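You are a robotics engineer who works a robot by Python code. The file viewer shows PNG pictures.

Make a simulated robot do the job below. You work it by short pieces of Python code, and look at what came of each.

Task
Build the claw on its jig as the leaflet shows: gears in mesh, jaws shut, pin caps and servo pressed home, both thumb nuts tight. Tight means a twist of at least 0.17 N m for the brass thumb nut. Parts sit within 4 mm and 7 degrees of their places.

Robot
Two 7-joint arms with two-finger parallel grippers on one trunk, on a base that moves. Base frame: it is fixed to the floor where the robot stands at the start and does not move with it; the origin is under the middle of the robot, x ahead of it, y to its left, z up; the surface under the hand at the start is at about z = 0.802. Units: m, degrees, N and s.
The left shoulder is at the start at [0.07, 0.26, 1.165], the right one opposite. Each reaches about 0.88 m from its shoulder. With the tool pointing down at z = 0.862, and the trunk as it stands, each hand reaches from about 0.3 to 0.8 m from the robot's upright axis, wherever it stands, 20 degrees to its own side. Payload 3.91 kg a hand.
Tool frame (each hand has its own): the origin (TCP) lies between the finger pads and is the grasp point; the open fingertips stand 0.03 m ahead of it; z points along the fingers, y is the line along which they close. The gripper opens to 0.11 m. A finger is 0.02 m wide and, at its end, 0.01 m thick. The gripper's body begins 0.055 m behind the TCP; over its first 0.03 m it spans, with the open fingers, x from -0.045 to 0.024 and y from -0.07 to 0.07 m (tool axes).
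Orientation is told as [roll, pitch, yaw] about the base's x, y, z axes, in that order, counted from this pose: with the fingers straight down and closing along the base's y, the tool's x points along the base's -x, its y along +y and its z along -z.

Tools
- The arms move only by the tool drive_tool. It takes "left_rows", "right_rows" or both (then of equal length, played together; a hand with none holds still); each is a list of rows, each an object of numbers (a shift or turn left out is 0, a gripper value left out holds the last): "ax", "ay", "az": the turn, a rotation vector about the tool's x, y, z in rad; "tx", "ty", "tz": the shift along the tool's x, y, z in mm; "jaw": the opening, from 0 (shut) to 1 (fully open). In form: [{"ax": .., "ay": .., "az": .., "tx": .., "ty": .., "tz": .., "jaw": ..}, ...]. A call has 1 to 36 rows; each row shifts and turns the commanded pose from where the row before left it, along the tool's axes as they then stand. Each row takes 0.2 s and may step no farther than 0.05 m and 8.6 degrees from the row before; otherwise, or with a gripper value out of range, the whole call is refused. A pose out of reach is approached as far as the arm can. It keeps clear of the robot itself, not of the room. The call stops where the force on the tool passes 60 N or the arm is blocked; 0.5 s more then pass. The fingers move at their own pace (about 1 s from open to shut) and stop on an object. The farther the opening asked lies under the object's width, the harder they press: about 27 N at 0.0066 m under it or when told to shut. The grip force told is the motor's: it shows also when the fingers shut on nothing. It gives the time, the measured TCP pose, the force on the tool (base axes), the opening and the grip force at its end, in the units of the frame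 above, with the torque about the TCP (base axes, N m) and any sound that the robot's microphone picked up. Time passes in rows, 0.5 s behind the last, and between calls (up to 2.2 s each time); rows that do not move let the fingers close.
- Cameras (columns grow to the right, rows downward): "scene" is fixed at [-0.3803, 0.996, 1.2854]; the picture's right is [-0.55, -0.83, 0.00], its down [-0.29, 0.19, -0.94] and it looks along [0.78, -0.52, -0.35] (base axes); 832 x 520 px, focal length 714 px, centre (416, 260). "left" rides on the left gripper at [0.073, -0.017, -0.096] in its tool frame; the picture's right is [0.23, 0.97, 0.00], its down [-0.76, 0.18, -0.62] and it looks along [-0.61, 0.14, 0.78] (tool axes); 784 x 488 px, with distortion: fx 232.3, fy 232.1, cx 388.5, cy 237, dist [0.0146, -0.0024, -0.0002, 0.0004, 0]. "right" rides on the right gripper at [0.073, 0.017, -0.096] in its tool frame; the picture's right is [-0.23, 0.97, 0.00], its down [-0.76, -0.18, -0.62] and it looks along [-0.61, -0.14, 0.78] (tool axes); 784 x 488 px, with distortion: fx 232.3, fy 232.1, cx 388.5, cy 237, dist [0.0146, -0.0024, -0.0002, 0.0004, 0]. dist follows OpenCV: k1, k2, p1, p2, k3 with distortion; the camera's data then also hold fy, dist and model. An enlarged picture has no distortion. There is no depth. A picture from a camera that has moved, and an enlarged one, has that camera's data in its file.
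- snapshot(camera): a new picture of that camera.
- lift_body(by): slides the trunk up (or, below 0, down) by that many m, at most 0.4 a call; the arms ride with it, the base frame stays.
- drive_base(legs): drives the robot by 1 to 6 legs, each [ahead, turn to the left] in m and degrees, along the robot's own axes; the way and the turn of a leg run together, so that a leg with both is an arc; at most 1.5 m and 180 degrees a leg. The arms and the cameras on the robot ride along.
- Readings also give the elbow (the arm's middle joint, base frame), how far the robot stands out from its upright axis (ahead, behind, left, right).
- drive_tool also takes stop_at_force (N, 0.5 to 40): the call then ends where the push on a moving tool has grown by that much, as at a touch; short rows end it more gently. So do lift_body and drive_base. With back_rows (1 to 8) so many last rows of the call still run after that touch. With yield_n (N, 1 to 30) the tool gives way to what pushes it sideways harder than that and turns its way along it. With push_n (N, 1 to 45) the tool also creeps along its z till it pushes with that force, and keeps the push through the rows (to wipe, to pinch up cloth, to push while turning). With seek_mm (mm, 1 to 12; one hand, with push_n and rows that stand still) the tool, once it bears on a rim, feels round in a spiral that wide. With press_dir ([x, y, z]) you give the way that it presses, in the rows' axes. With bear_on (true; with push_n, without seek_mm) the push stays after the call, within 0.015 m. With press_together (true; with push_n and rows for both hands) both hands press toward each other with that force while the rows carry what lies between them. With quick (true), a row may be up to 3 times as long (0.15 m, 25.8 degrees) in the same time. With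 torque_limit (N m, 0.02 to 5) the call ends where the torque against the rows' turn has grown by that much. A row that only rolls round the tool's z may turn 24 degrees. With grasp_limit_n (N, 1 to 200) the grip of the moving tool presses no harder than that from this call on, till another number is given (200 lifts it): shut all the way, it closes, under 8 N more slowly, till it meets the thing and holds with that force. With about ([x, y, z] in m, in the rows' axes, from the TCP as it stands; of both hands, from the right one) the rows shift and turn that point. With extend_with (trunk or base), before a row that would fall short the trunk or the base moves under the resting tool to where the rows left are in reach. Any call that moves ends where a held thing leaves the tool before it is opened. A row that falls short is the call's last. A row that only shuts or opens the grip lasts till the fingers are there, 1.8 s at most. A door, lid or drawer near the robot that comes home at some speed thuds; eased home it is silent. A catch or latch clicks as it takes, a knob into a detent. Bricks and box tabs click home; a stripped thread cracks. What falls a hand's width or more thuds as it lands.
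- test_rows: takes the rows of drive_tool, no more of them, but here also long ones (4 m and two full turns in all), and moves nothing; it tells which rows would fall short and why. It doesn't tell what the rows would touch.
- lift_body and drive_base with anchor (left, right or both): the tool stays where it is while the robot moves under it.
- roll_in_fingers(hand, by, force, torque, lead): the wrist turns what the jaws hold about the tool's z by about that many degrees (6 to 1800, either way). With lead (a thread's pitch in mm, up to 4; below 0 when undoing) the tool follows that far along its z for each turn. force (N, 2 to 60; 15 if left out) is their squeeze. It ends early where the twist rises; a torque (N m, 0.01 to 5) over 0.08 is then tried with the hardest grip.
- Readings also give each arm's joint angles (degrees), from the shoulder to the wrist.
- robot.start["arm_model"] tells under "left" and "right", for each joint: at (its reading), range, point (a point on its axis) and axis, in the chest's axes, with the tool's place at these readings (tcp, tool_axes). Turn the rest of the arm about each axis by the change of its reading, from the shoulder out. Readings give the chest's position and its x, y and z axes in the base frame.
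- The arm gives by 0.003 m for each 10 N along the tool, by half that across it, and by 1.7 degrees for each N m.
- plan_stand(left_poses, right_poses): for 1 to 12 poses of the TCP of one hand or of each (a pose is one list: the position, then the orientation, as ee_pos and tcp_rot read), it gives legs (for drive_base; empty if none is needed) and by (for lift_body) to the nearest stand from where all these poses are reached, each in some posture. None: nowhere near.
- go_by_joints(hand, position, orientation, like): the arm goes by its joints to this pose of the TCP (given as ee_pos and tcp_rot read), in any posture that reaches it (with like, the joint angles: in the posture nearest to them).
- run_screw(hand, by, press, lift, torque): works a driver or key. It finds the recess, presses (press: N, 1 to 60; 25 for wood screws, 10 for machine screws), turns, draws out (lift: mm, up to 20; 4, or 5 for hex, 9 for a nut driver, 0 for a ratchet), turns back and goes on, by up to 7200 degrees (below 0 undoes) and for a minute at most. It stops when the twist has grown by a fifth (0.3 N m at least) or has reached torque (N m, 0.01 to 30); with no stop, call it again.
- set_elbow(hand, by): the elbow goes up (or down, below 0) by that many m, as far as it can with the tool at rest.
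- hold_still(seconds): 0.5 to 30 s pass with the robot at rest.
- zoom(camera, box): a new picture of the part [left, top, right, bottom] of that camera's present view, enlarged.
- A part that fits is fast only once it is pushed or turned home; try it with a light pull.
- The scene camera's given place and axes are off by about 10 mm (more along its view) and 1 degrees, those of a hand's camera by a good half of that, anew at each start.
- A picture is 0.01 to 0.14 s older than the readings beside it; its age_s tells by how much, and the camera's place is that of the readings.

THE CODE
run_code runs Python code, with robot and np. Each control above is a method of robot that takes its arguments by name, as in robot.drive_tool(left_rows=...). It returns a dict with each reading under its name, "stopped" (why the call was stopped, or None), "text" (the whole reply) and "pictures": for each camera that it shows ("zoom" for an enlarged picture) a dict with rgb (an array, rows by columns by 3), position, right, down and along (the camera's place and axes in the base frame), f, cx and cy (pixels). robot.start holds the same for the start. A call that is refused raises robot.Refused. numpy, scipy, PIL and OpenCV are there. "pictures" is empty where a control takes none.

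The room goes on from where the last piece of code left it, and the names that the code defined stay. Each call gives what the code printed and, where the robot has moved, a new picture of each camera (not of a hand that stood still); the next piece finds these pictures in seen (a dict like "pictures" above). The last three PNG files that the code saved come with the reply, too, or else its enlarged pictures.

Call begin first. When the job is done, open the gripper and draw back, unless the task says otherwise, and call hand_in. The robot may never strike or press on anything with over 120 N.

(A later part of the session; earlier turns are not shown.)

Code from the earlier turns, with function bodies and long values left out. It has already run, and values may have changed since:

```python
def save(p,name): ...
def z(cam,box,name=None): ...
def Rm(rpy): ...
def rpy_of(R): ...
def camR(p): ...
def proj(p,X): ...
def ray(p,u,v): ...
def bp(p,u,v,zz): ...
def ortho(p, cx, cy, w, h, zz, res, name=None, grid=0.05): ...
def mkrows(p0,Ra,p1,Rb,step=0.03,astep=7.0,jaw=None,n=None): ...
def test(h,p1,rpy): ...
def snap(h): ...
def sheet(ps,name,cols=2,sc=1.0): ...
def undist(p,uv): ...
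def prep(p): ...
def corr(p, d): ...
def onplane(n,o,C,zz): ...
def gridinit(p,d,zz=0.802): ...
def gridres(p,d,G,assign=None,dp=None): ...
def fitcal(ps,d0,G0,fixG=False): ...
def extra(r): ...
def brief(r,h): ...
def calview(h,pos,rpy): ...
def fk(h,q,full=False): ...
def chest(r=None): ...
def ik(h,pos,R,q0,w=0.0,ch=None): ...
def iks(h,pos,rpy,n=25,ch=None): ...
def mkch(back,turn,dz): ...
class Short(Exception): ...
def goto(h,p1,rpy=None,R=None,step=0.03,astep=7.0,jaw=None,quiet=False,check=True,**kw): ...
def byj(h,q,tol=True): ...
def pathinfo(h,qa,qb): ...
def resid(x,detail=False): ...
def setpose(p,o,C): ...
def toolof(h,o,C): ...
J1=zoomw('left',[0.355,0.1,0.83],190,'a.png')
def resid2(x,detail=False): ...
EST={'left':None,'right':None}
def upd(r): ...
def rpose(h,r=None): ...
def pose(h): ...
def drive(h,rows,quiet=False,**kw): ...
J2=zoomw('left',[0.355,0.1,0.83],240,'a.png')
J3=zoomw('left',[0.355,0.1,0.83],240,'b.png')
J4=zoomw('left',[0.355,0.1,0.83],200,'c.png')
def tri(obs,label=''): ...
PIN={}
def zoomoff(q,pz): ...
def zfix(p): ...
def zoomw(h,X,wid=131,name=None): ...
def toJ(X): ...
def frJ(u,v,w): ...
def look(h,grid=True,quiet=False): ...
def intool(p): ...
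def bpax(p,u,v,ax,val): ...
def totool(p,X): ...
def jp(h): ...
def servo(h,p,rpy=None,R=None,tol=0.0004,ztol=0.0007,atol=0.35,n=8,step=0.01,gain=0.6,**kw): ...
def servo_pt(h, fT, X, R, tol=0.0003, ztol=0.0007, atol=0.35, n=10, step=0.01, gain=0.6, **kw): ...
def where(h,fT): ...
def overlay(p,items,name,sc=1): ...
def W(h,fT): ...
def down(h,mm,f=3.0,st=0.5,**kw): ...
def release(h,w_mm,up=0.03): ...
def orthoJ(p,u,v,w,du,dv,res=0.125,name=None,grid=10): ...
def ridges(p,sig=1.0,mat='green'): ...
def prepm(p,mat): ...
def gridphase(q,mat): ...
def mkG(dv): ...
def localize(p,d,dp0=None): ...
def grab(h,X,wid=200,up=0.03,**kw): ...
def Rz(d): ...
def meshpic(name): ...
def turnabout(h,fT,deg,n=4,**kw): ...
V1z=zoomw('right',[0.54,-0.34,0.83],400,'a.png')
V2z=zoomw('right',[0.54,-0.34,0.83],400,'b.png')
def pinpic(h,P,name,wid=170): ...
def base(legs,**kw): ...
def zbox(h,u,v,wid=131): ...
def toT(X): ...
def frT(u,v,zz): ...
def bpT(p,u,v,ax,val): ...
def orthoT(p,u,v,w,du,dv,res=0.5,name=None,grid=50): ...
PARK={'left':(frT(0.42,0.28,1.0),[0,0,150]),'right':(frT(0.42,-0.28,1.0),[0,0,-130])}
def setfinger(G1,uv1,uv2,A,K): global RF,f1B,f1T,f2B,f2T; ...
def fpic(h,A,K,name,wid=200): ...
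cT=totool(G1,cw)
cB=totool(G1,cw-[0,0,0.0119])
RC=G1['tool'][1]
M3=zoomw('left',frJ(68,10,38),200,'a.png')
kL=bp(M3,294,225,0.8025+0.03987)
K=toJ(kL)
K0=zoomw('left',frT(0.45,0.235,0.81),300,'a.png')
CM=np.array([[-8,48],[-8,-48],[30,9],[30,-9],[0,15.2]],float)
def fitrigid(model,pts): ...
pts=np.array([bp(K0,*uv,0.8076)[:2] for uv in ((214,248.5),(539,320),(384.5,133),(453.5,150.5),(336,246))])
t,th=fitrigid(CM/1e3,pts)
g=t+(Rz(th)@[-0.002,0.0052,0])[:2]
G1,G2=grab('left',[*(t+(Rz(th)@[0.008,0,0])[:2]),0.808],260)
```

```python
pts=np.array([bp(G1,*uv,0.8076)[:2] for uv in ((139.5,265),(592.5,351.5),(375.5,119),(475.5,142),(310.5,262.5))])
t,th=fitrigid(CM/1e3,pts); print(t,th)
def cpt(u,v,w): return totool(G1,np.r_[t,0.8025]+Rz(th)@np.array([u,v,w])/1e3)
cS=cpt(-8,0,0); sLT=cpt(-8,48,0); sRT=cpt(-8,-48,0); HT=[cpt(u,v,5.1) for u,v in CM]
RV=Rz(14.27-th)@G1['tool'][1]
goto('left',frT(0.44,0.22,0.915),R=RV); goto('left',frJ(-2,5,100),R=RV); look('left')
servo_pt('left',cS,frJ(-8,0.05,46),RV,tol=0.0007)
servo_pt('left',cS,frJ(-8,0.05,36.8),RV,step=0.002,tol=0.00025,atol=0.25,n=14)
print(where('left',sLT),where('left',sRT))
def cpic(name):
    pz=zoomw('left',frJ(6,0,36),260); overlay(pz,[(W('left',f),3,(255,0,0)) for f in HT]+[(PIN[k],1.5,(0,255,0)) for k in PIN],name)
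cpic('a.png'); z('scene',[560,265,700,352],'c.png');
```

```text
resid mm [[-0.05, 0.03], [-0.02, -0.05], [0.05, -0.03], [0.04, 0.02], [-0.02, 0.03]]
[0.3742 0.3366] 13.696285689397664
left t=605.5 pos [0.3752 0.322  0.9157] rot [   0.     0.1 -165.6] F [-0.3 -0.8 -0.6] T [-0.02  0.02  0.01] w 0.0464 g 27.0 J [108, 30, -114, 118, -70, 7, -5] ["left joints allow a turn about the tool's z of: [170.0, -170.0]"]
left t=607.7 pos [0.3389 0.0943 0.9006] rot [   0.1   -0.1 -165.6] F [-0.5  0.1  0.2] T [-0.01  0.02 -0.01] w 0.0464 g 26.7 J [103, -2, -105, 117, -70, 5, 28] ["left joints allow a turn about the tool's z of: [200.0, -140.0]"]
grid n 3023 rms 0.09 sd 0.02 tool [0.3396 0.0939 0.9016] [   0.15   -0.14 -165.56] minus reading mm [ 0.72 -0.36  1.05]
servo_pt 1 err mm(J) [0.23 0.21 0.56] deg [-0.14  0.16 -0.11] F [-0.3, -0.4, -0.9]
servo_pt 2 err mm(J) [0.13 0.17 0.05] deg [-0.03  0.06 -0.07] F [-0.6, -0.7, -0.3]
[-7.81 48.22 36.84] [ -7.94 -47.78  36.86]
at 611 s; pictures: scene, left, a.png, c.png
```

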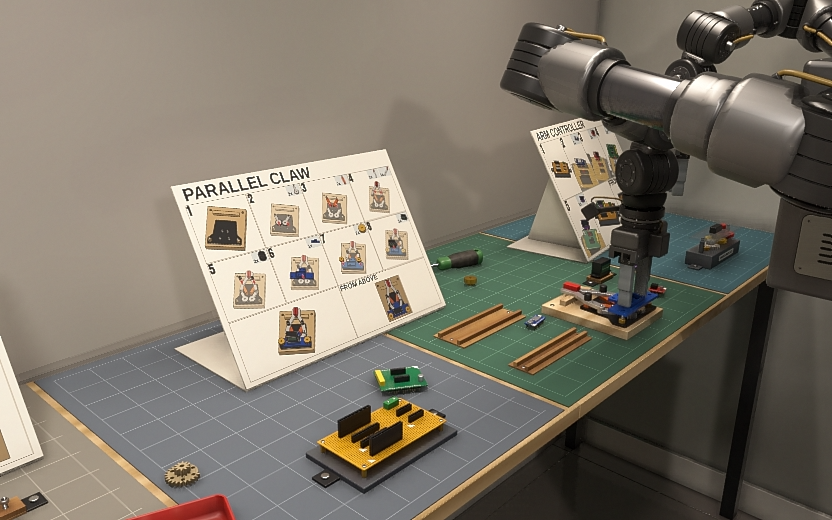

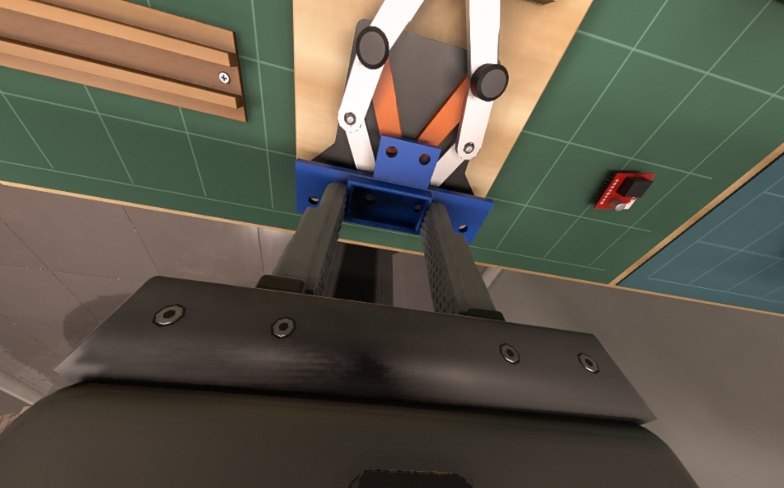

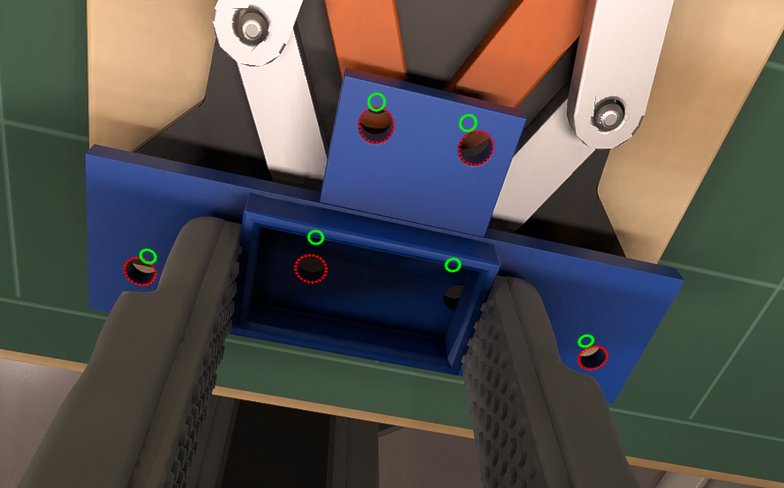

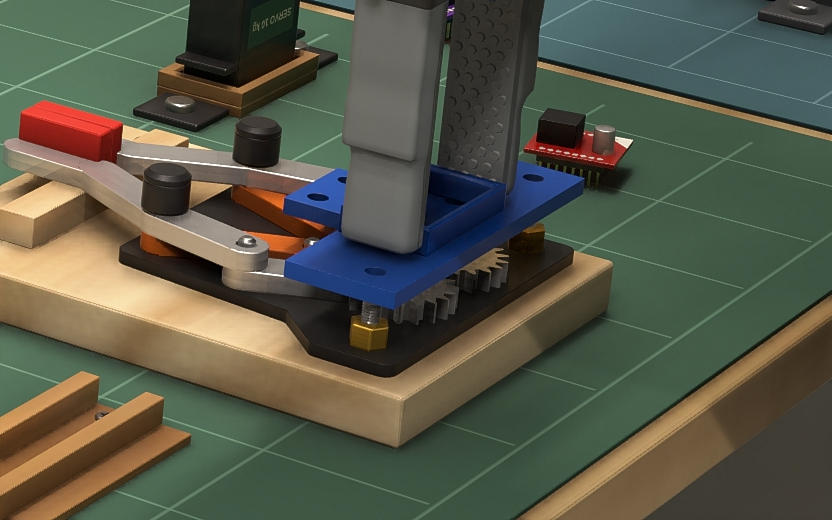

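```python
r=down('left',3.5,f=3); print(where('left',sLT),where('left',sRT))
if not r['stopped']:
    down('left',9,f=3); print(where('left',sLT),where('left',sRT))
cpic('a.png'); z('scene',[560,265,700,352],'c.png');
```

```text
left t=612.5 pos [0.3407 0.0955 0.8716] rot [  -0.3    0.2 -165.6] F [-0.4  1.1 -0.1] T [-0.01  0.02  0.  ] w 0.0464 g 26.8 J [101, -4, -109, 116, -68, 2, 27] ["left joints allow a turn about the tool's z of: [200.0, -140.0]"]
[-7.28 47.38 32.97] [ -7.42 -48.62  32.55]
left t=616.0 pos [0.3402 0.0943 0.8656] rot [  -0.2    0.2 -165.6] F [ 0.  -0.4  0.9] T [-0.06 -0.01 -0.05] w 0.0464 g 26.8 J [100, -4, -109, 115, -68, 1, 27] ["left joints allow a turn about the tool's z of: [200.0, -140.0]", "stopped in row 15 (left hand): the force on the tool changed by as much as was asked; the commanded pose now lies on the row's line, as far along as the tool got"]
[-7.61 47.81 26.9 ] [ -7.76 -48.19  26.66]
at 616 s; pictures: scene, left, a.png, c.png
```

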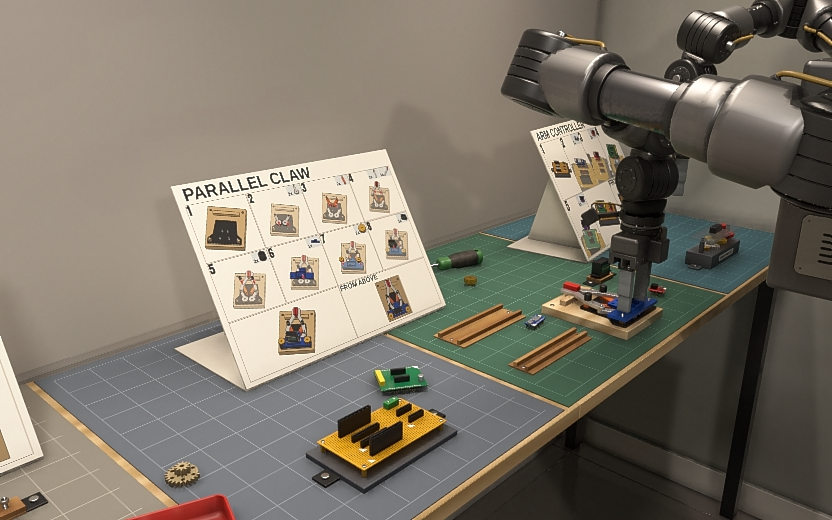

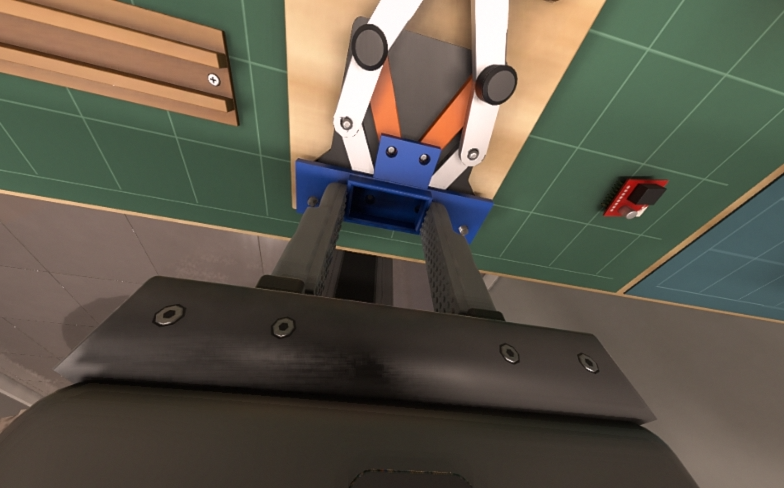

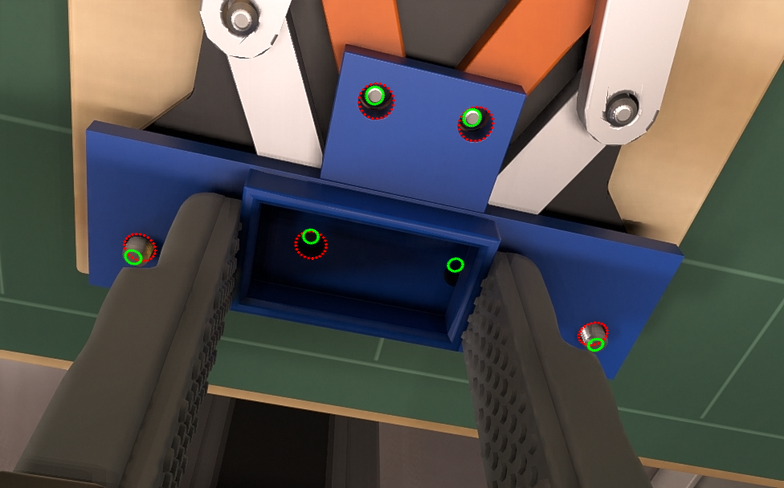

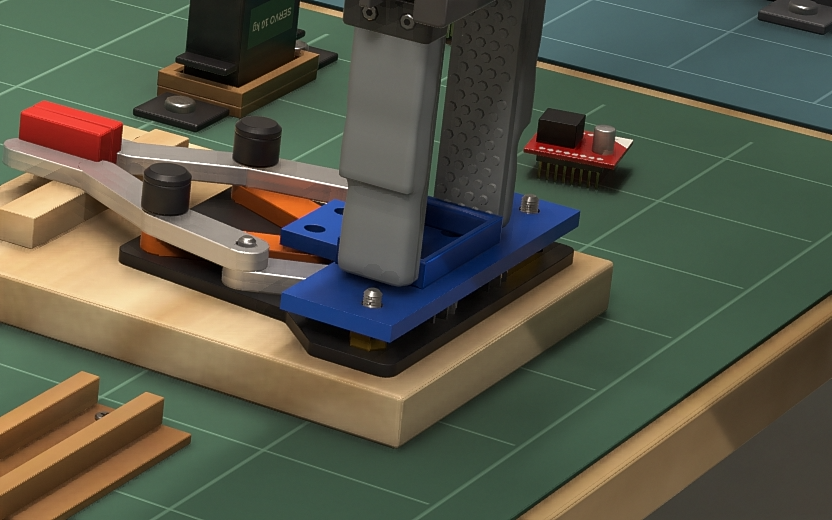

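```python
release('left',52,0.04)
goto('left',frJ(0,10,105),[0,0,150],jaw=0.6); look('left'); CV1=zoomw('left',frJ(0,0,35),230,'b.png')
goto('left',frT(0.42,0.15,0.97),[0,0,150]); goto('left',*PARK['left'])
goto('right',[0.56,-0.20,0.94],[0,0,-70],jaw=0.36); goto('right',[0.595,-0.255,0.885],[0,0,-70]); look('right'); N1=zoomw('right',[0.5935,-0.2392,0.815],131,'a.png')
```

```text
left t=619.2 pos [0.3393 0.0945 0.9052] rot [  -0.2    0.2 -165.6] F [0.3 0.3 0. ] T [-0.01 -0.01  0.01] w 0.0521 g 0.0 J [104, -2, -105, 118, -70, 5, 28] ["left joints allow a turn about the tool's z of: [200.0, -140.0]"]
left t=621.1 pos [0.3405 0.0996 0.9071] rot [  0.2   0.  150. ] F [0.3 0.6 0.1] T [ 0.   -0.02 -0.02] w 0.0659 g 0.1 J [107, -2, -107, 118, -66, 6, -16] ["left joints allow a turn about the tool's z of: [160.0, -190.0]"]
grid n 2287 rms 0.11 sd 0.03 tool [0.3414 0.1005 0.9083] [  0.28  -0.01 150.22] minus reading mm [0.92 0.92 1.21]
left t=622.8 pos [0.3706 0.2504 0.969 ] rot [  0.1   0.1 150. ] F [ 0.1  0.3 -1.1] T [-0.04  0.04  0.01] w 0.0659 g 0.1 J [114, 21, -110, 121, -69, 14, -37] ["left joints allow a turn about the tool's z of: [130.0, -210.0]"]
left t=624.3 pos [0.3362 0.3735 1.0005] rot [ -0.2   0.  150. ] F [ 0.5  0.7 -0.4] T [-0.01  0.01  0.  ] w 0.0659 g 0.0 J [124, 39, -118, 125, -71, 18, -53] ["left joints allow a turn about the tool's z of: [120.0, -220.0]"]
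right t=626.6 pos [ 0.5611 -0.1992  0.9394] rot [ -0.2   0.1 -70.1] F [-0.1 -0.4  0.4] T [0.03 0.02 0.05] w 0.0395 g 0.0 J [116, 42, -125, 107, -68, 14, -124] ["right joints allow a turn about the tool's z of: [300.0, -50.0]"]
right t=627.9 pos [ 0.5942 -0.2561  0.8844] rot [  0.1  -0.2 -70.2] F [ 0.6  0.  -0.5] T [-0.02 -0.03  0.01] w 0.0395 g 0.0 J [109, 47, -127, 96, -66, 10, -137] ["right joints allow a turn about the tool's z of: [310.0, -40.0]"]
grid n 1698 rms 0.12 sd 0.03 tool [ 0.5946 -0.2563  0.8853] [  0.11  -0.27 -70.12] minus reading mm [ 0.4  -0.25  0.93]
at 628 s; pictures: scene, right, left, b.png, a.png
```

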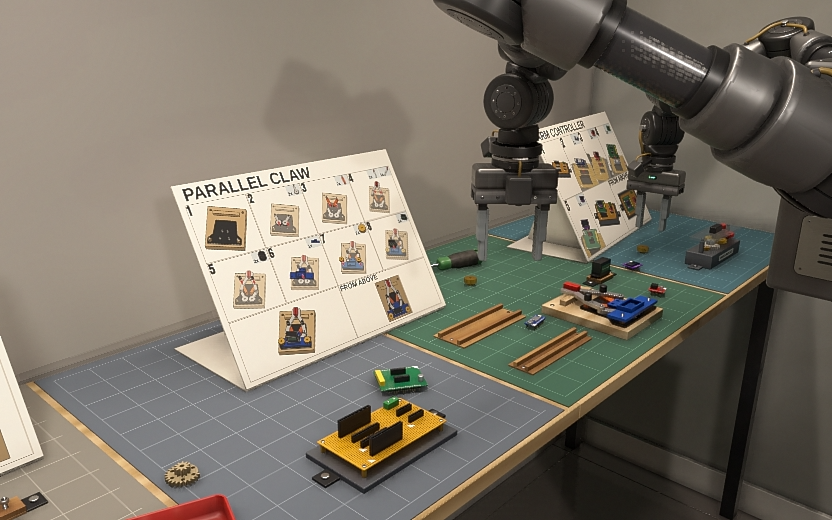

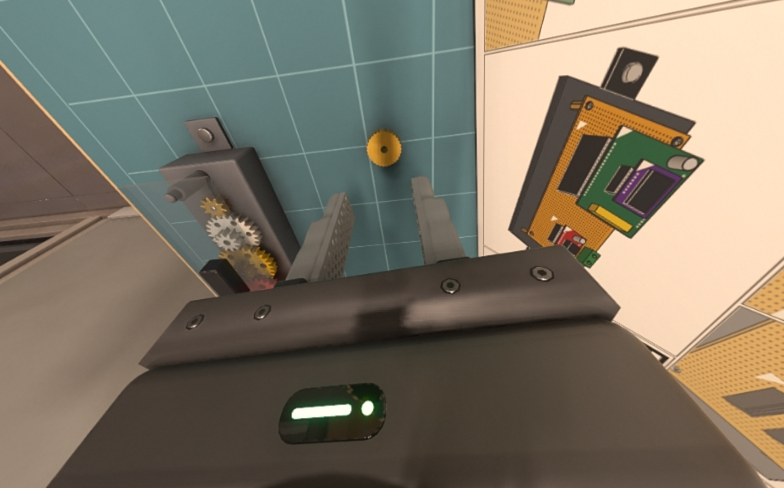

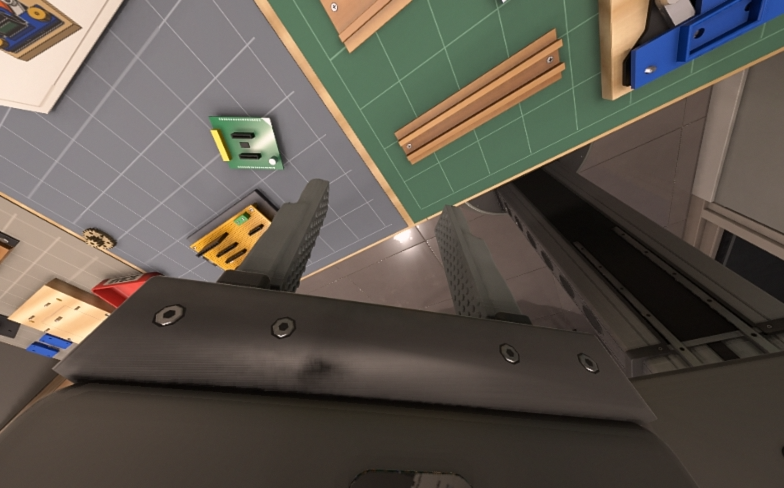

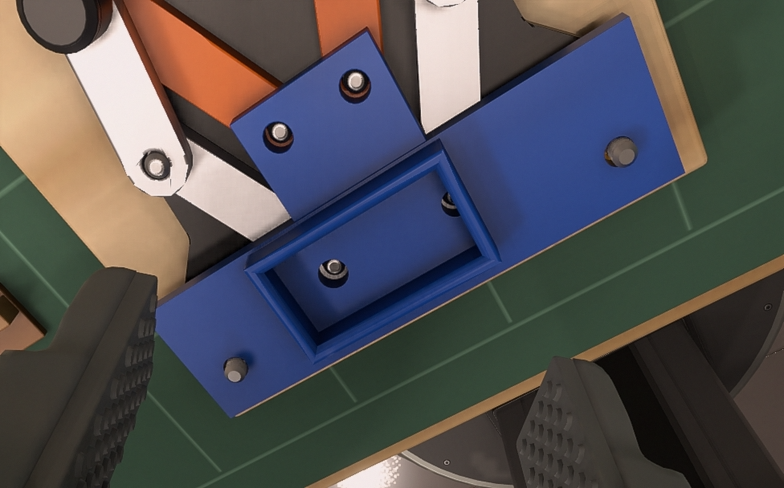

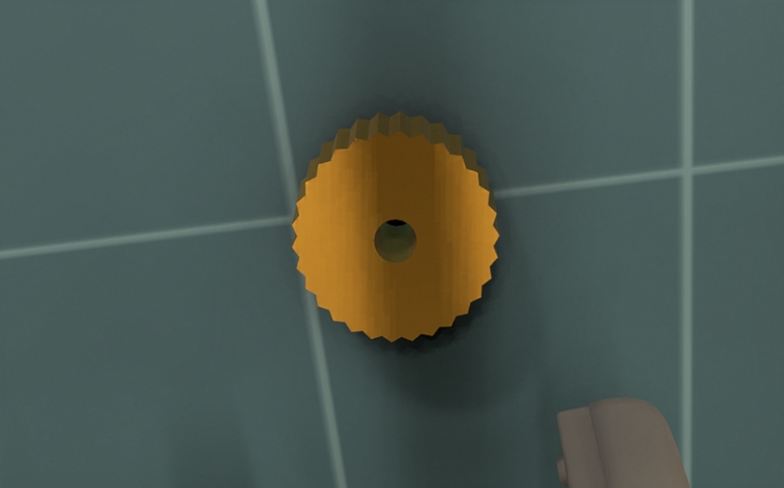

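```python
nt=tri([(V1z,268.5,324.5),(V2z,308,404.5),(N1,395.5,241)]); print(toJ(nt))
print('dia',np.linalg.norm(bp(N1,292,242,nt[2])-bp(N1,499,237,nt[2])),'bore',np.linalg.norm(bp(N1,374,241,nt[2])-bp(N1,417,241,nt[2])))
sR=tri([(J1,102,3),(J3,553,70),(J4,627,391),(CV1,624,155)]); sL=tri([(J1,670,152),(J2,645.5,260),(J3,437,394.5),(J4,169,317),(CV1,234,374.5)]); print(toJ(sR),toJ(sL))
nt=bp(N1,395.5,241,nt[2])
servo('right',[nt[0],nt[1],0.86],[0,0,-70],tol=0.0008)
servo('right',[nt[0],nt[1],0.8402],[0,0,-70],step=0.004,tol=0.0004)
G1,G2=grab('right',nt,150)
```

```text
[ 0.5938 -0.2384  0.8162] err px [0.2 0.3 1.4]
[ 161.4645 -380.2651   13.7393]
dia 0.02493775643670627 bore 0.005180830533916276
 [0.3478 0.042  0.838 ] err px [0.6 2.3 1.7 0.8]
 [0.3241 0.1351 0.8378] err px [1.2 1.4 0.7 1.6 0.8]
[ -7.8944 -47.8652  35.4853] [-7.9323 48.1925 35.3523]
servo 1 err mm [ 0.06 -0.    0.34] deg [-0.13 -0.2  -0.18] F [0.1, 0.7, 0.0] w 0.0395
servo 4 err mm [-0.01 -0.18 -0.38] deg [-0.14 -0.22 -0.14] F [0.3, 0.6, 0.1] w 0.0395
right t=633.3 pos [ 0.5941 -0.2391  0.8403] rot [  0.1  -0.2 -70.1] F [0.  1.1 0.2] T [-0.02 -0.01  0.  ] w 0.0236 g 26.6 J [103, 44, -127, 94, -62, 7, -136] ["right joints allow a turn about the tool's z of: [310.0, -40.0]"]
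grid n 1944 rms 0.18 sd 0.02 tool [ 0.5943 -0.2387  0.8405] [  0.13  -0.21 -70.14] minus reading mm [0.15 0.36 0.2 ]
right t=635.1 pos [ 0.5934 -0.2383  0.8703] rot [  0.2  -0.2 -70.1] F [-0.1 -0.6 -0.9] T [ 0.01 -0.01  0.03] w 0.0236 g 26.4 J [106, 45, -126, 96, -65, 9, -135] ["right joints allow a turn about the tool's z of: [310.0, -40.0]"]
grid n 1978 rms 0.16 sd 0.03 tool [ 0.5942 -0.2382  0.87  ] [  0.18  -0.22 -70.16] minus reading mm [ 0.79  0.13 -0.27]
at 635 s; pictures: scene, right, a.png, b.png
```

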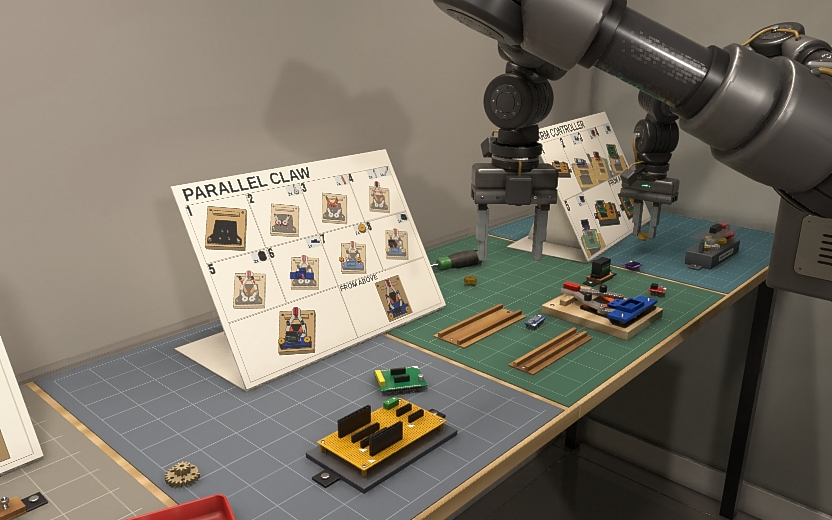

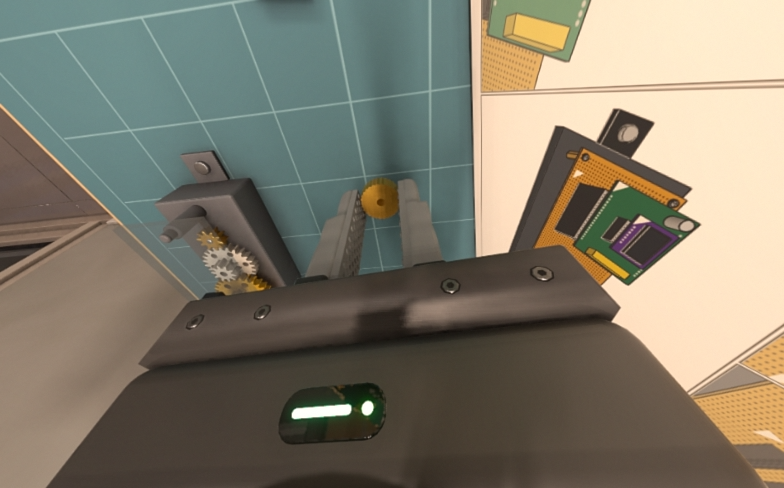

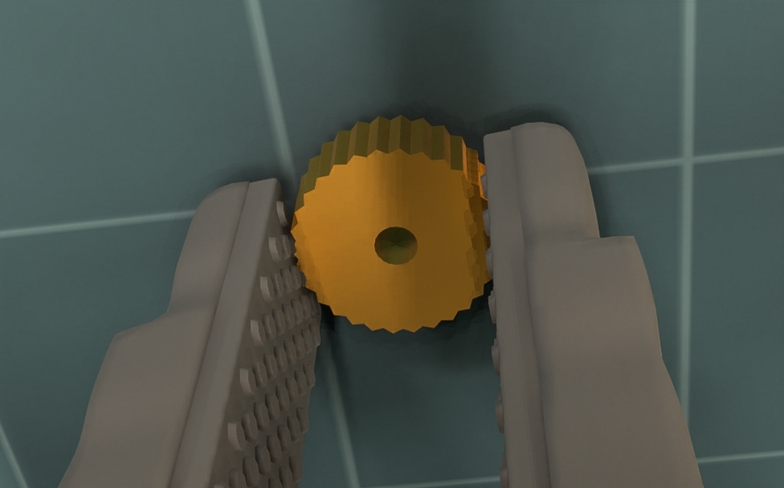

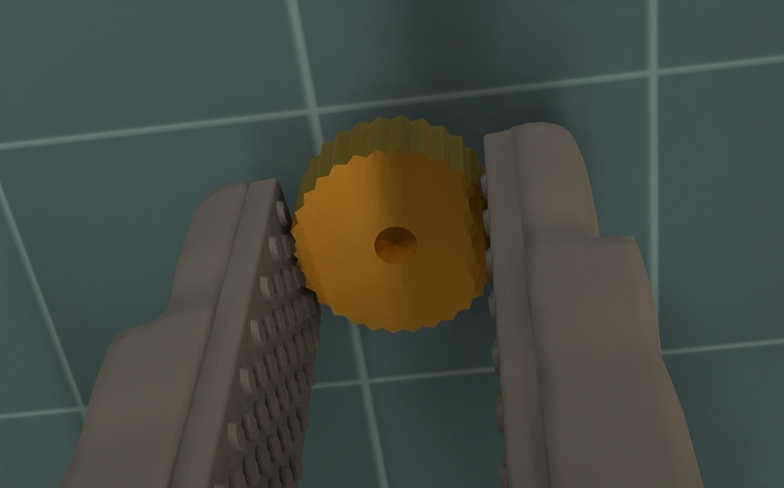

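```python
nw=bp(G1,396,245.5,0.8164); print(nw,nt); nT=totool(G1,nw); nB=totool(G1,nw-[0,0,0.0139]); print(nB*1e3)
RN=Rz(85)@G1['tool'][1]
goto('right',[0.56,-0.20,0.92],[0,0,-60]); goto('right',[0.45,-0.05,0.93],[0,0,-30]); goto('right',frJ(-8,-48,95),R=RN); look('right')
SR=(-7.93,-47.9)
servo_pt('right',nB,frJ(*SR,44),RN,tol=0.0007)
servo_pt('right',nB,frJ(*SR,36.8),RN,step=0.002,tol=0.00025,n=12)
z('scene',[590,270,700,339],'b.png')
down('right',5,f=2.5); print(where('right',nB)); z('scene',[590,270,700,339],'c.png'); zoomw('right',W('right',nT),200,'a.png');
```

```text
[ 0.5943 -0.2382  0.8164] [ 0.594  -0.2384  0.8162]
[ 0.6229  0.1167 38.0007]
right t=636.3 pos [ 0.5579 -0.2015  0.918 ] rot [ -0.2   0.5 -59.9] F [-0.2  0.  -1.5] T [ 0.03 -0.02 -0.01] w 0.0236 g 27.0 J [113, 43, -124, 106, -68, 11, -134] ["right joints allow a turn about the tool's z of: [310.0, -40.0]"]
right t=638.1 pos [ 0.4487 -0.0501  0.9309] rot [ -0.2  -0.3 -30.1] F [ 0.1  0.  -0.2] T [ 0.   -0.01  0.01] w 0.0236 g 26.9 J [112, 23, -115, 122, -66, 9, -128] ["right joints allow a turn about the tool's z of: [300.0, -40.0]"]
right t=640.1 pos [0.3509 0.0425 0.8981] rot [ 0.2  0.  14.9] F [ 0.4 -0.6  0. ] T [-0.03  0.01 -0.01] w 0.0236 g 26.8 J [107, 3, -112, 125, -63, 2, -151] ["right joints allow a turn about the tool's z of: [320.0, -20.0]"]
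grid n 3848 rms 0.14 sd 0.01 tool [0.3518 0.0426 0.8977] [ 0.21  0.04 14.96] minus reading mm [ 0.88  0.13 -0.35]
servo_pt 5 err mm(J) [-0.17  0.11  0.14] deg [-0.26 -0.07 -0.  ] F [-0.1, -0.1, 0.3]
servo_pt 1 err mm(J) [-0.08 -0.15 -0.13] deg [-0.23 -0.09  0.01] F [1.3, 0.1, -0.2]
right t=645.1 pos [0.3479 0.0422 0.875 ] rot [ 0.  -0.1 14.9] F [-0.9  0.  -1.5] T [ 0.01  0.01 -0.01] w 0.0236 g 27.0 J [104, 2, -114, 124, -63, -1, -151] ["right joints allow a turn about the tool's z of: [320.0, -20.0]", "stopped in row 4 (right hand): the force on the tool changed by as much as was asked; the commanded pose now lies on the row's line, as far along as the tool got"]
[ -7.94 -47.98  35.01]
at 645 s; pictures: scene, right, b.png, c.png, a.png
```

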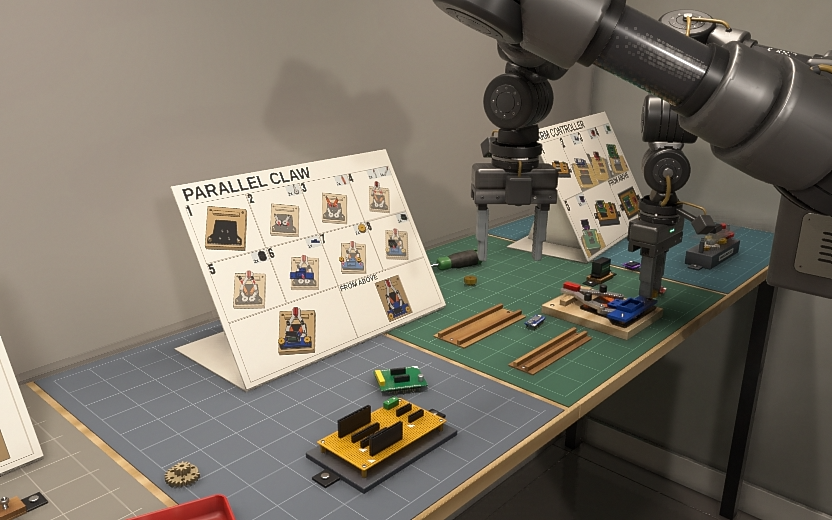

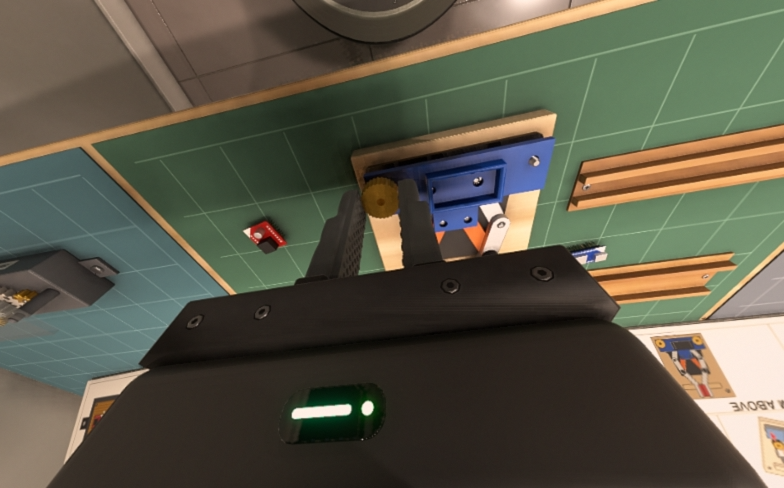

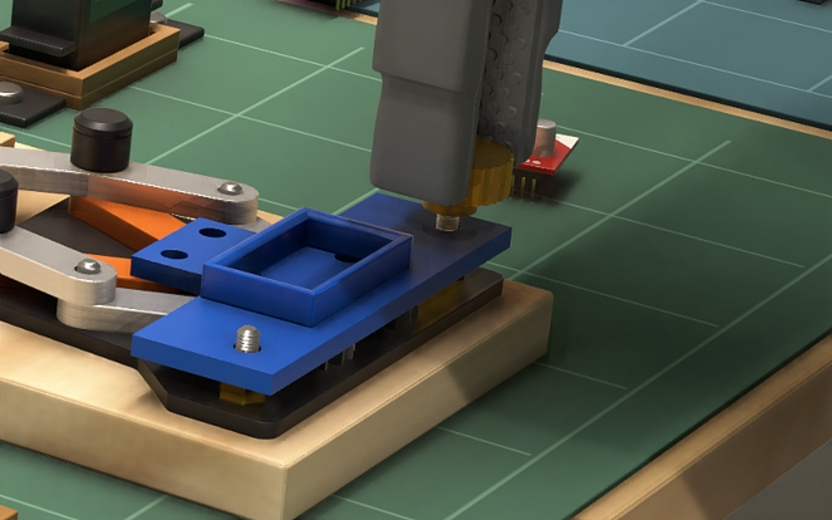

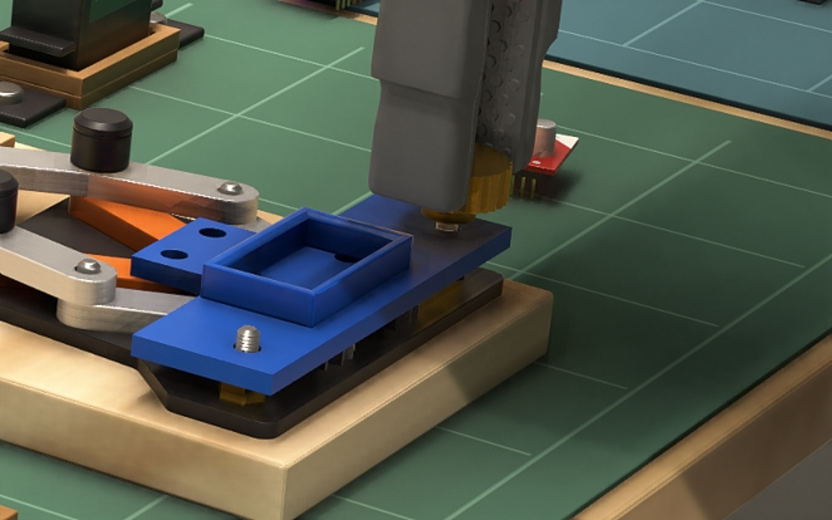

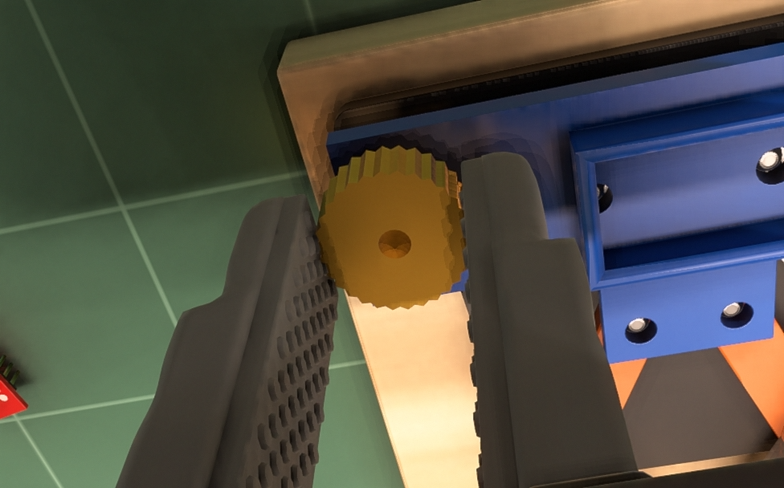

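```python
def spin(h,deg,fT,push=2.0,tl=0.15,per=10,**kw):
    n=int(np.ceil(abs(deg)/per)); rows=[dict(az=float(np.radians(deg/n))) for _ in range(n)]
    if push: kw['push_n']=push
    r=drive(h,rows,about=[float(x) for x in fT],torque_limit=tl,**kw); look(h,quiet=True); print(where(h,fT),np.round(rpy_of(EST[h][1]),2)); return r
spin('right',100,nB); spin('right',100,nB); spin('right',100,nB)
z('scene',[590,270,700,339],'c.png'); zoomw('right',W('right',nT),200,'a.png');
```

```text
right t=647.6 pos [0.3474 0.0423 0.8742] rot [  0.3   0.  -85. ] F [ 1.9 -2.4  1. ] T [-0.02 -0.03 -0.01] w 0.0236 g 27.0 J [100, 4, -109, 124, -69, -2, -51] ["right joints allow a turn about the tool's z of: [220.0, -120.0]"]
[ -7.85 -47.93  34.71] [  0.24  -0.06 -85.1 ]
right t=650.0 pos [0.3466 0.0416 0.8747] rot [  0.1   0.3 174.6] F [ 2.  -1.5  0.4] T [-0.02 -0.08  0.05] w 0.0236 g 27.4 J [97, 4, -105, 124, -75, -2, 49] ["right joints allow a turn about the tool's z of: [120.0, -220.0]"]
[ -7.88 -48.19  34.51] [  0.1    0.38 174.67]
right t=652.5 pos [0.3467 0.0428 0.8751] rot [-0.4 -0.4 74.5] F [0.7 1.7 2.2] T [0.01 0.03 0.01] w 0.0236 g 26.9 J [94, 5, -101, 124, -80, -3, 148] ["right joints allow a turn about the tool's z of: [20.0, -320.0]"]
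[ -7.93 -48.09  34.22] [-0.37 -0.29 74.69]
at 652 s; pictures: scene, right, c.png, a.png
```

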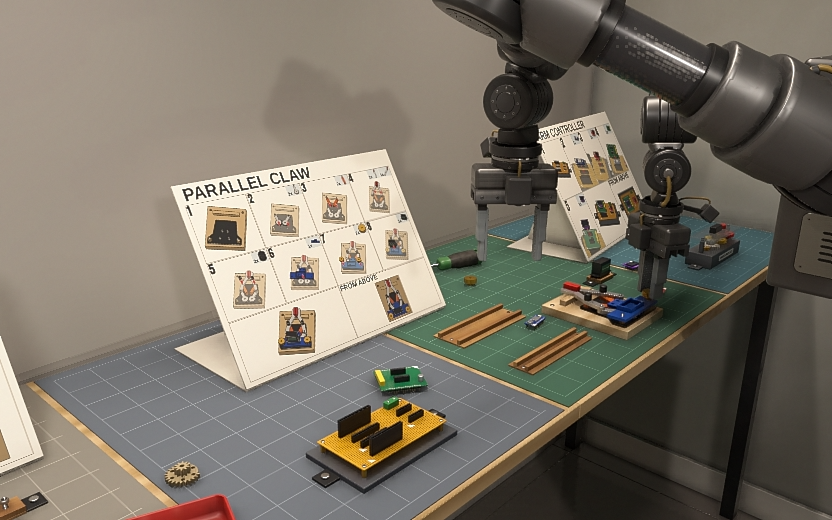

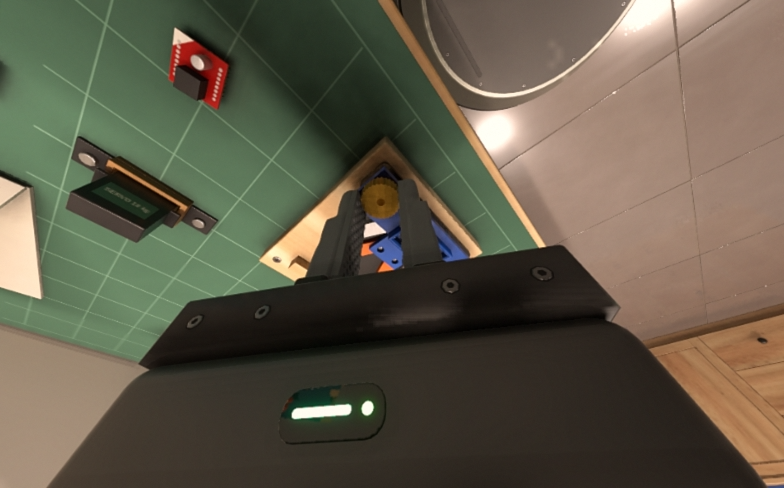

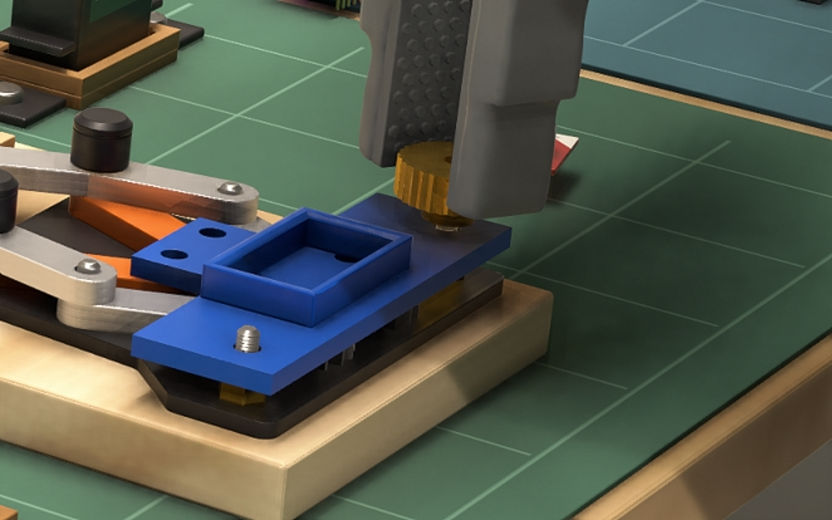

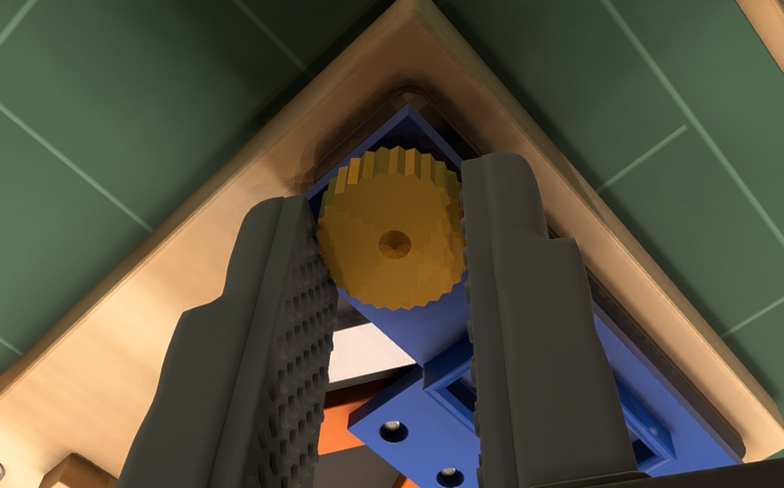

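```python
nA=np.array([0,0,0.038])
def regrip(h,S_,wb,back,yaw):
    drive(h,[dict(jaw=33/110)],quiet=True)
    n=int(np.ceil(back/20)); drive(h,[dict(az=float(-np.radians(back/n))) for _ in range(n)],quiet=True); look(h,quiet=True)
    servo_pt(h,nA,frJ(*S_,wb),Rm([0,0,yaw]),tol=0.0004,ztol=0.0005,n=6,step=0.002)
    drive(h,[dict(jaw=0.0),{}],quiet=True); look(h,quiet=True); return where(h,nA)[2]
def stroke(h,S_,wb,back,yaw,tot=300):
    w0=regrip(h,S_,wb,back,yaw); done=0
    for k in range(3):
        r=spin(h,tot/3,nA,push=2.0,tl=0.11,per=8)
        if r['stopped']: return wb+where(h,nA)[2]-w0,True
    return wb+where(h,nA)[2]-w0,False
wb=34.22
for i in range(2):
    wb,st=stroke('right',SR,wb,300,15); print('nut bottom',wb,st)
    if st: break
z('scene',[590,270,700,339],'c.png');
```

```text
servo_pt 0 err mm(J) [-0.07  0.33 -0.23] deg [ 0.22 -0.09 -0.05] F [0.4, -0.6, 0.1]
right t=660.5 pos [0.3474 0.0425 0.8745] rot [  0.3   0.1 -85. ] F [ 0.8 -1.   3.1] T [-0.14 -0.02  0.01] w 0.0233 g 27.1 J [101, 3, -110, 124, -68, -2, -52] ["right joints allow a turn about the tool's z of: [220.0, -120.0]"]
[ -7.95 -47.77  33.78] [  0.16  -0.05 -84.91]
right t=663.5 pos [0.3476 0.0424 0.8743] rot [  0.   0. 175.] F [ 0.7 -0.8 -0.2] T [-0.13 -0.07  0.05] w 0.0233 g 27.2 J [97, 5, -106, 124, -74, -2, 48] ["right joints allow a turn about the tool's z of: [120.0, -220.0]"]
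[ -7.73 -48.1   33.55] [ -0.02  -0.02 175.06]
right t=666.6 pos [0.3483 0.0414 0.8732] rot [-0.2 -0.2 74.9] F [ 1.8 -2.2  0.1] T [-0.04  0.04 -0.02] w 0.0233 g 26.9 J [94, 5, -101, 124, -79, -3, 148] ["right joints allow a turn about the tool's z of: [20.0, -320.0]"]
[ -7.94 -48.27  33.25] [-0.21 -0.13 75.02]
nut bottom 33.41 False
servo_pt 2 err mm(J) [-0.27 -0.07  0.2 ] deg [-0.09  0.03 -0.04] F [0.3, -0.6, -0.1]
right t=675.8 pos [0.348  0.0416 0.8732] rot [ -0.1   0.1 -84.8] F [ 1.9  1.3 -0.4] T [-0.02 -0.06  0.01] w 0.0233 g 26.9 J [101, 3, -110, 124, -67, -1, -52] ["right joints allow a turn about the tool's z of: [220.0, -120.0]"]
[ -8.01 -47.76  33.26] [ -0.14   0.02 -84.8 ]
right t=678.8 pos [0.3468 0.0419 0.8733] rot [  0.   -0.1 174.9] F [1.9 2.5 1. ] T [ 0.05 -0.01 -0.02] w 0.0233 g 27.3 J [98, 5, -106, 124, -73, -2, 48] ["right joints allow a turn about the tool's z of: [120.0, -220.0]"]
[ -7.81 -48.09  33.01] [ -0.04  -0.11 174.98]
right t=681.9 pos [0.3467 0.0418 0.873 ] rot [ 0.1  0.1 75.1] F [-0.2  0.  -0.2] T [-0.02  0.    0.01] w 0.0233 g 26.7 J [94, 5, -102, 123, -78, -3, 147] ["right joints allow a turn about the tool's z of: [20.0, -320.0]"]
[ -7.99 -48.28  32.76] [ 0.1   0.04 75.2 ]
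nut bottom 32.68999999999999 False
at 682 s; pictures: scene, c.png
```

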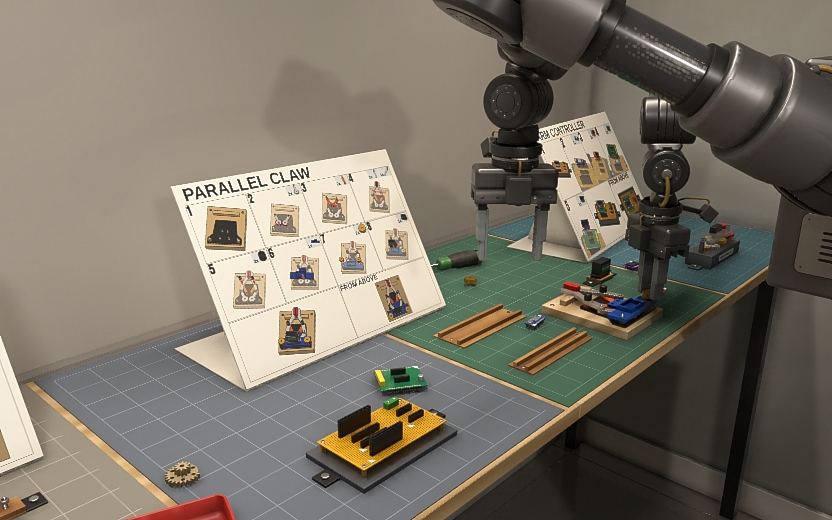

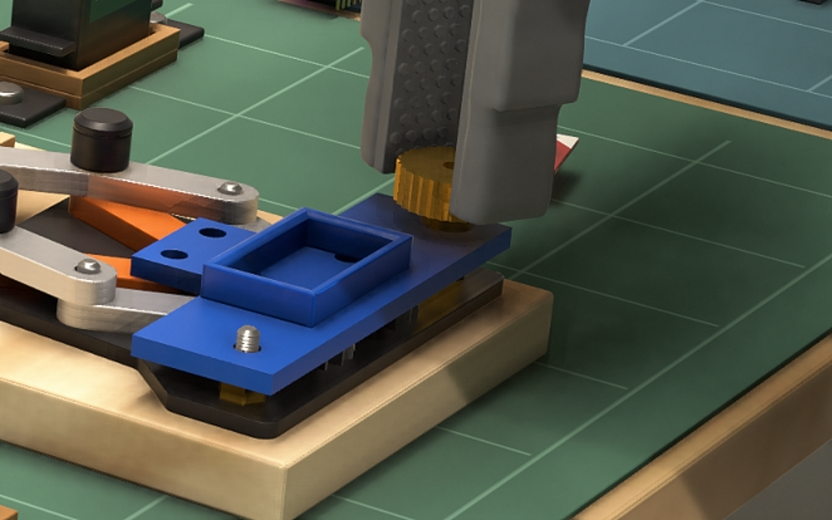

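```python
def stroke(h,S_,wb,back,yaw,tot=300,per=3):
    w0=regrip(h,S_,wb,back,yaw)
    for k in range(3):
        r=spin(h,tot/3,nA,push=2.0,tl=0.11,per=per)
        if r['stopped']: return wb+where(h,nA)[2]-w0,True
    return wb+where(h,nA)[2]-w0,False
for i in range(2):
    wb,st=stroke('right',SR,wb,300,15); print('nut bottom',wb,st)
    if st: break
z('scene',[590,270,700,339],'c.png');
```

```text
servo_pt 0 err mm(J) [-0.08  0.04 -0.07] deg [-0.06 -0.1   0.22] F [-0.2, -0.5, 0.2]
right t=694.5 pos [0.3478 0.0416 0.8719] rot [ -0.1  -0.3 -84.8] F [-0.3 -0.5  0.8] T [-0.01 -0.01  0.01] w 0.0236 g 27.0 J [101, 3, -111, 124, -68, -2, -52] ["right joints allow a turn about the tool's z of: [220.0, -120.0]"]
[ -8.04 -48.04  31.98] [ -0.1   -0.3  -84.85]
right t=701.8 pos [0.3471 0.0418 0.8718] rot [  0.   -0.1 175.2] F [ 0.8 -0.1 -0.4] T [-0.01  0.    0.  ] w 0.0236 g 26.6 J [97, 4, -106, 123, -73, -2, 48] ["right joints allow a turn about the tool's z of: [120.0, -220.0]"]
[ -7.98 -48.02  31.76] [  0.01  -0.11 175.32]
right t=708.9 pos [0.3473 0.042  0.8716] rot [ 0.1  0.2 75.4] F [ 0.1 -0.3  2.6] T [-0.01  0.02  0.04] w 0.0236 g 27.3 J [94, 5, -102, 123, -79, -3, 147] ["right joints allow a turn about the tool's z of: [20.0, -320.0]"]
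[ -7.92 -48.15  31.53] [ 0.1   0.27 75.49]
nut bottom 31.759999999999998 False
servo_pt 6 err mm(J) [-0.37 -0.13 -0.04] deg [0.18 0.26 0.13] F [0.6, -0.2, -0.3]
right t=725.4 pos [0.3489 0.0415 0.8721] rot [  0.1   0.  -85. ] F [-0.4 -1.1  3. ] T [0.   0.01 0.01] w 0.0233 g 26.9 J [101, 3, -110, 124, -68, -2, -52] ["right joints allow a turn about the tool's z of: [220.0, -120.0]"]
[ -8.03 -48.03  31.33] [ -0.09  -0.11 -84.95]
right t=732.5 pos [0.3488 0.0416 0.8719] rot [  0.    0.  175.3] F [-0.1 -1.1  3.3] T [-0.02  0.04  0.02] w 0.0233 g 26.9 J [97, 4, -106, 124, -73, -2, 48] ["right joints allow a turn about the tool's z of: [120.0, -220.0]"]
[ -7.98 -48.01  31.14] [ -0.01  -0.04 175.36]
right t=741.1 pos [0.3473 0.0412 0.8721] rot [ 0.2  0.1 95.4] F [-0.1  0.2 -0.2] T [ 0.04 -0.02 -0.06] w 0.0233 g 26.6 J [94, 5, -102, 123, -78, -2, 127] ["right joints allow a turn about the tool's z of: [40.0, -300.0]", 'stopped in row 29 (right hand): the torque grew by the amount asked; the commanded pose is now the measured one']
[ -7.9  -48.14  31.02] [ 0.19  0.08 95.42]
nut bottom 31.240000000000002 True
at 741 s; pictures: scene, right, c.png
```

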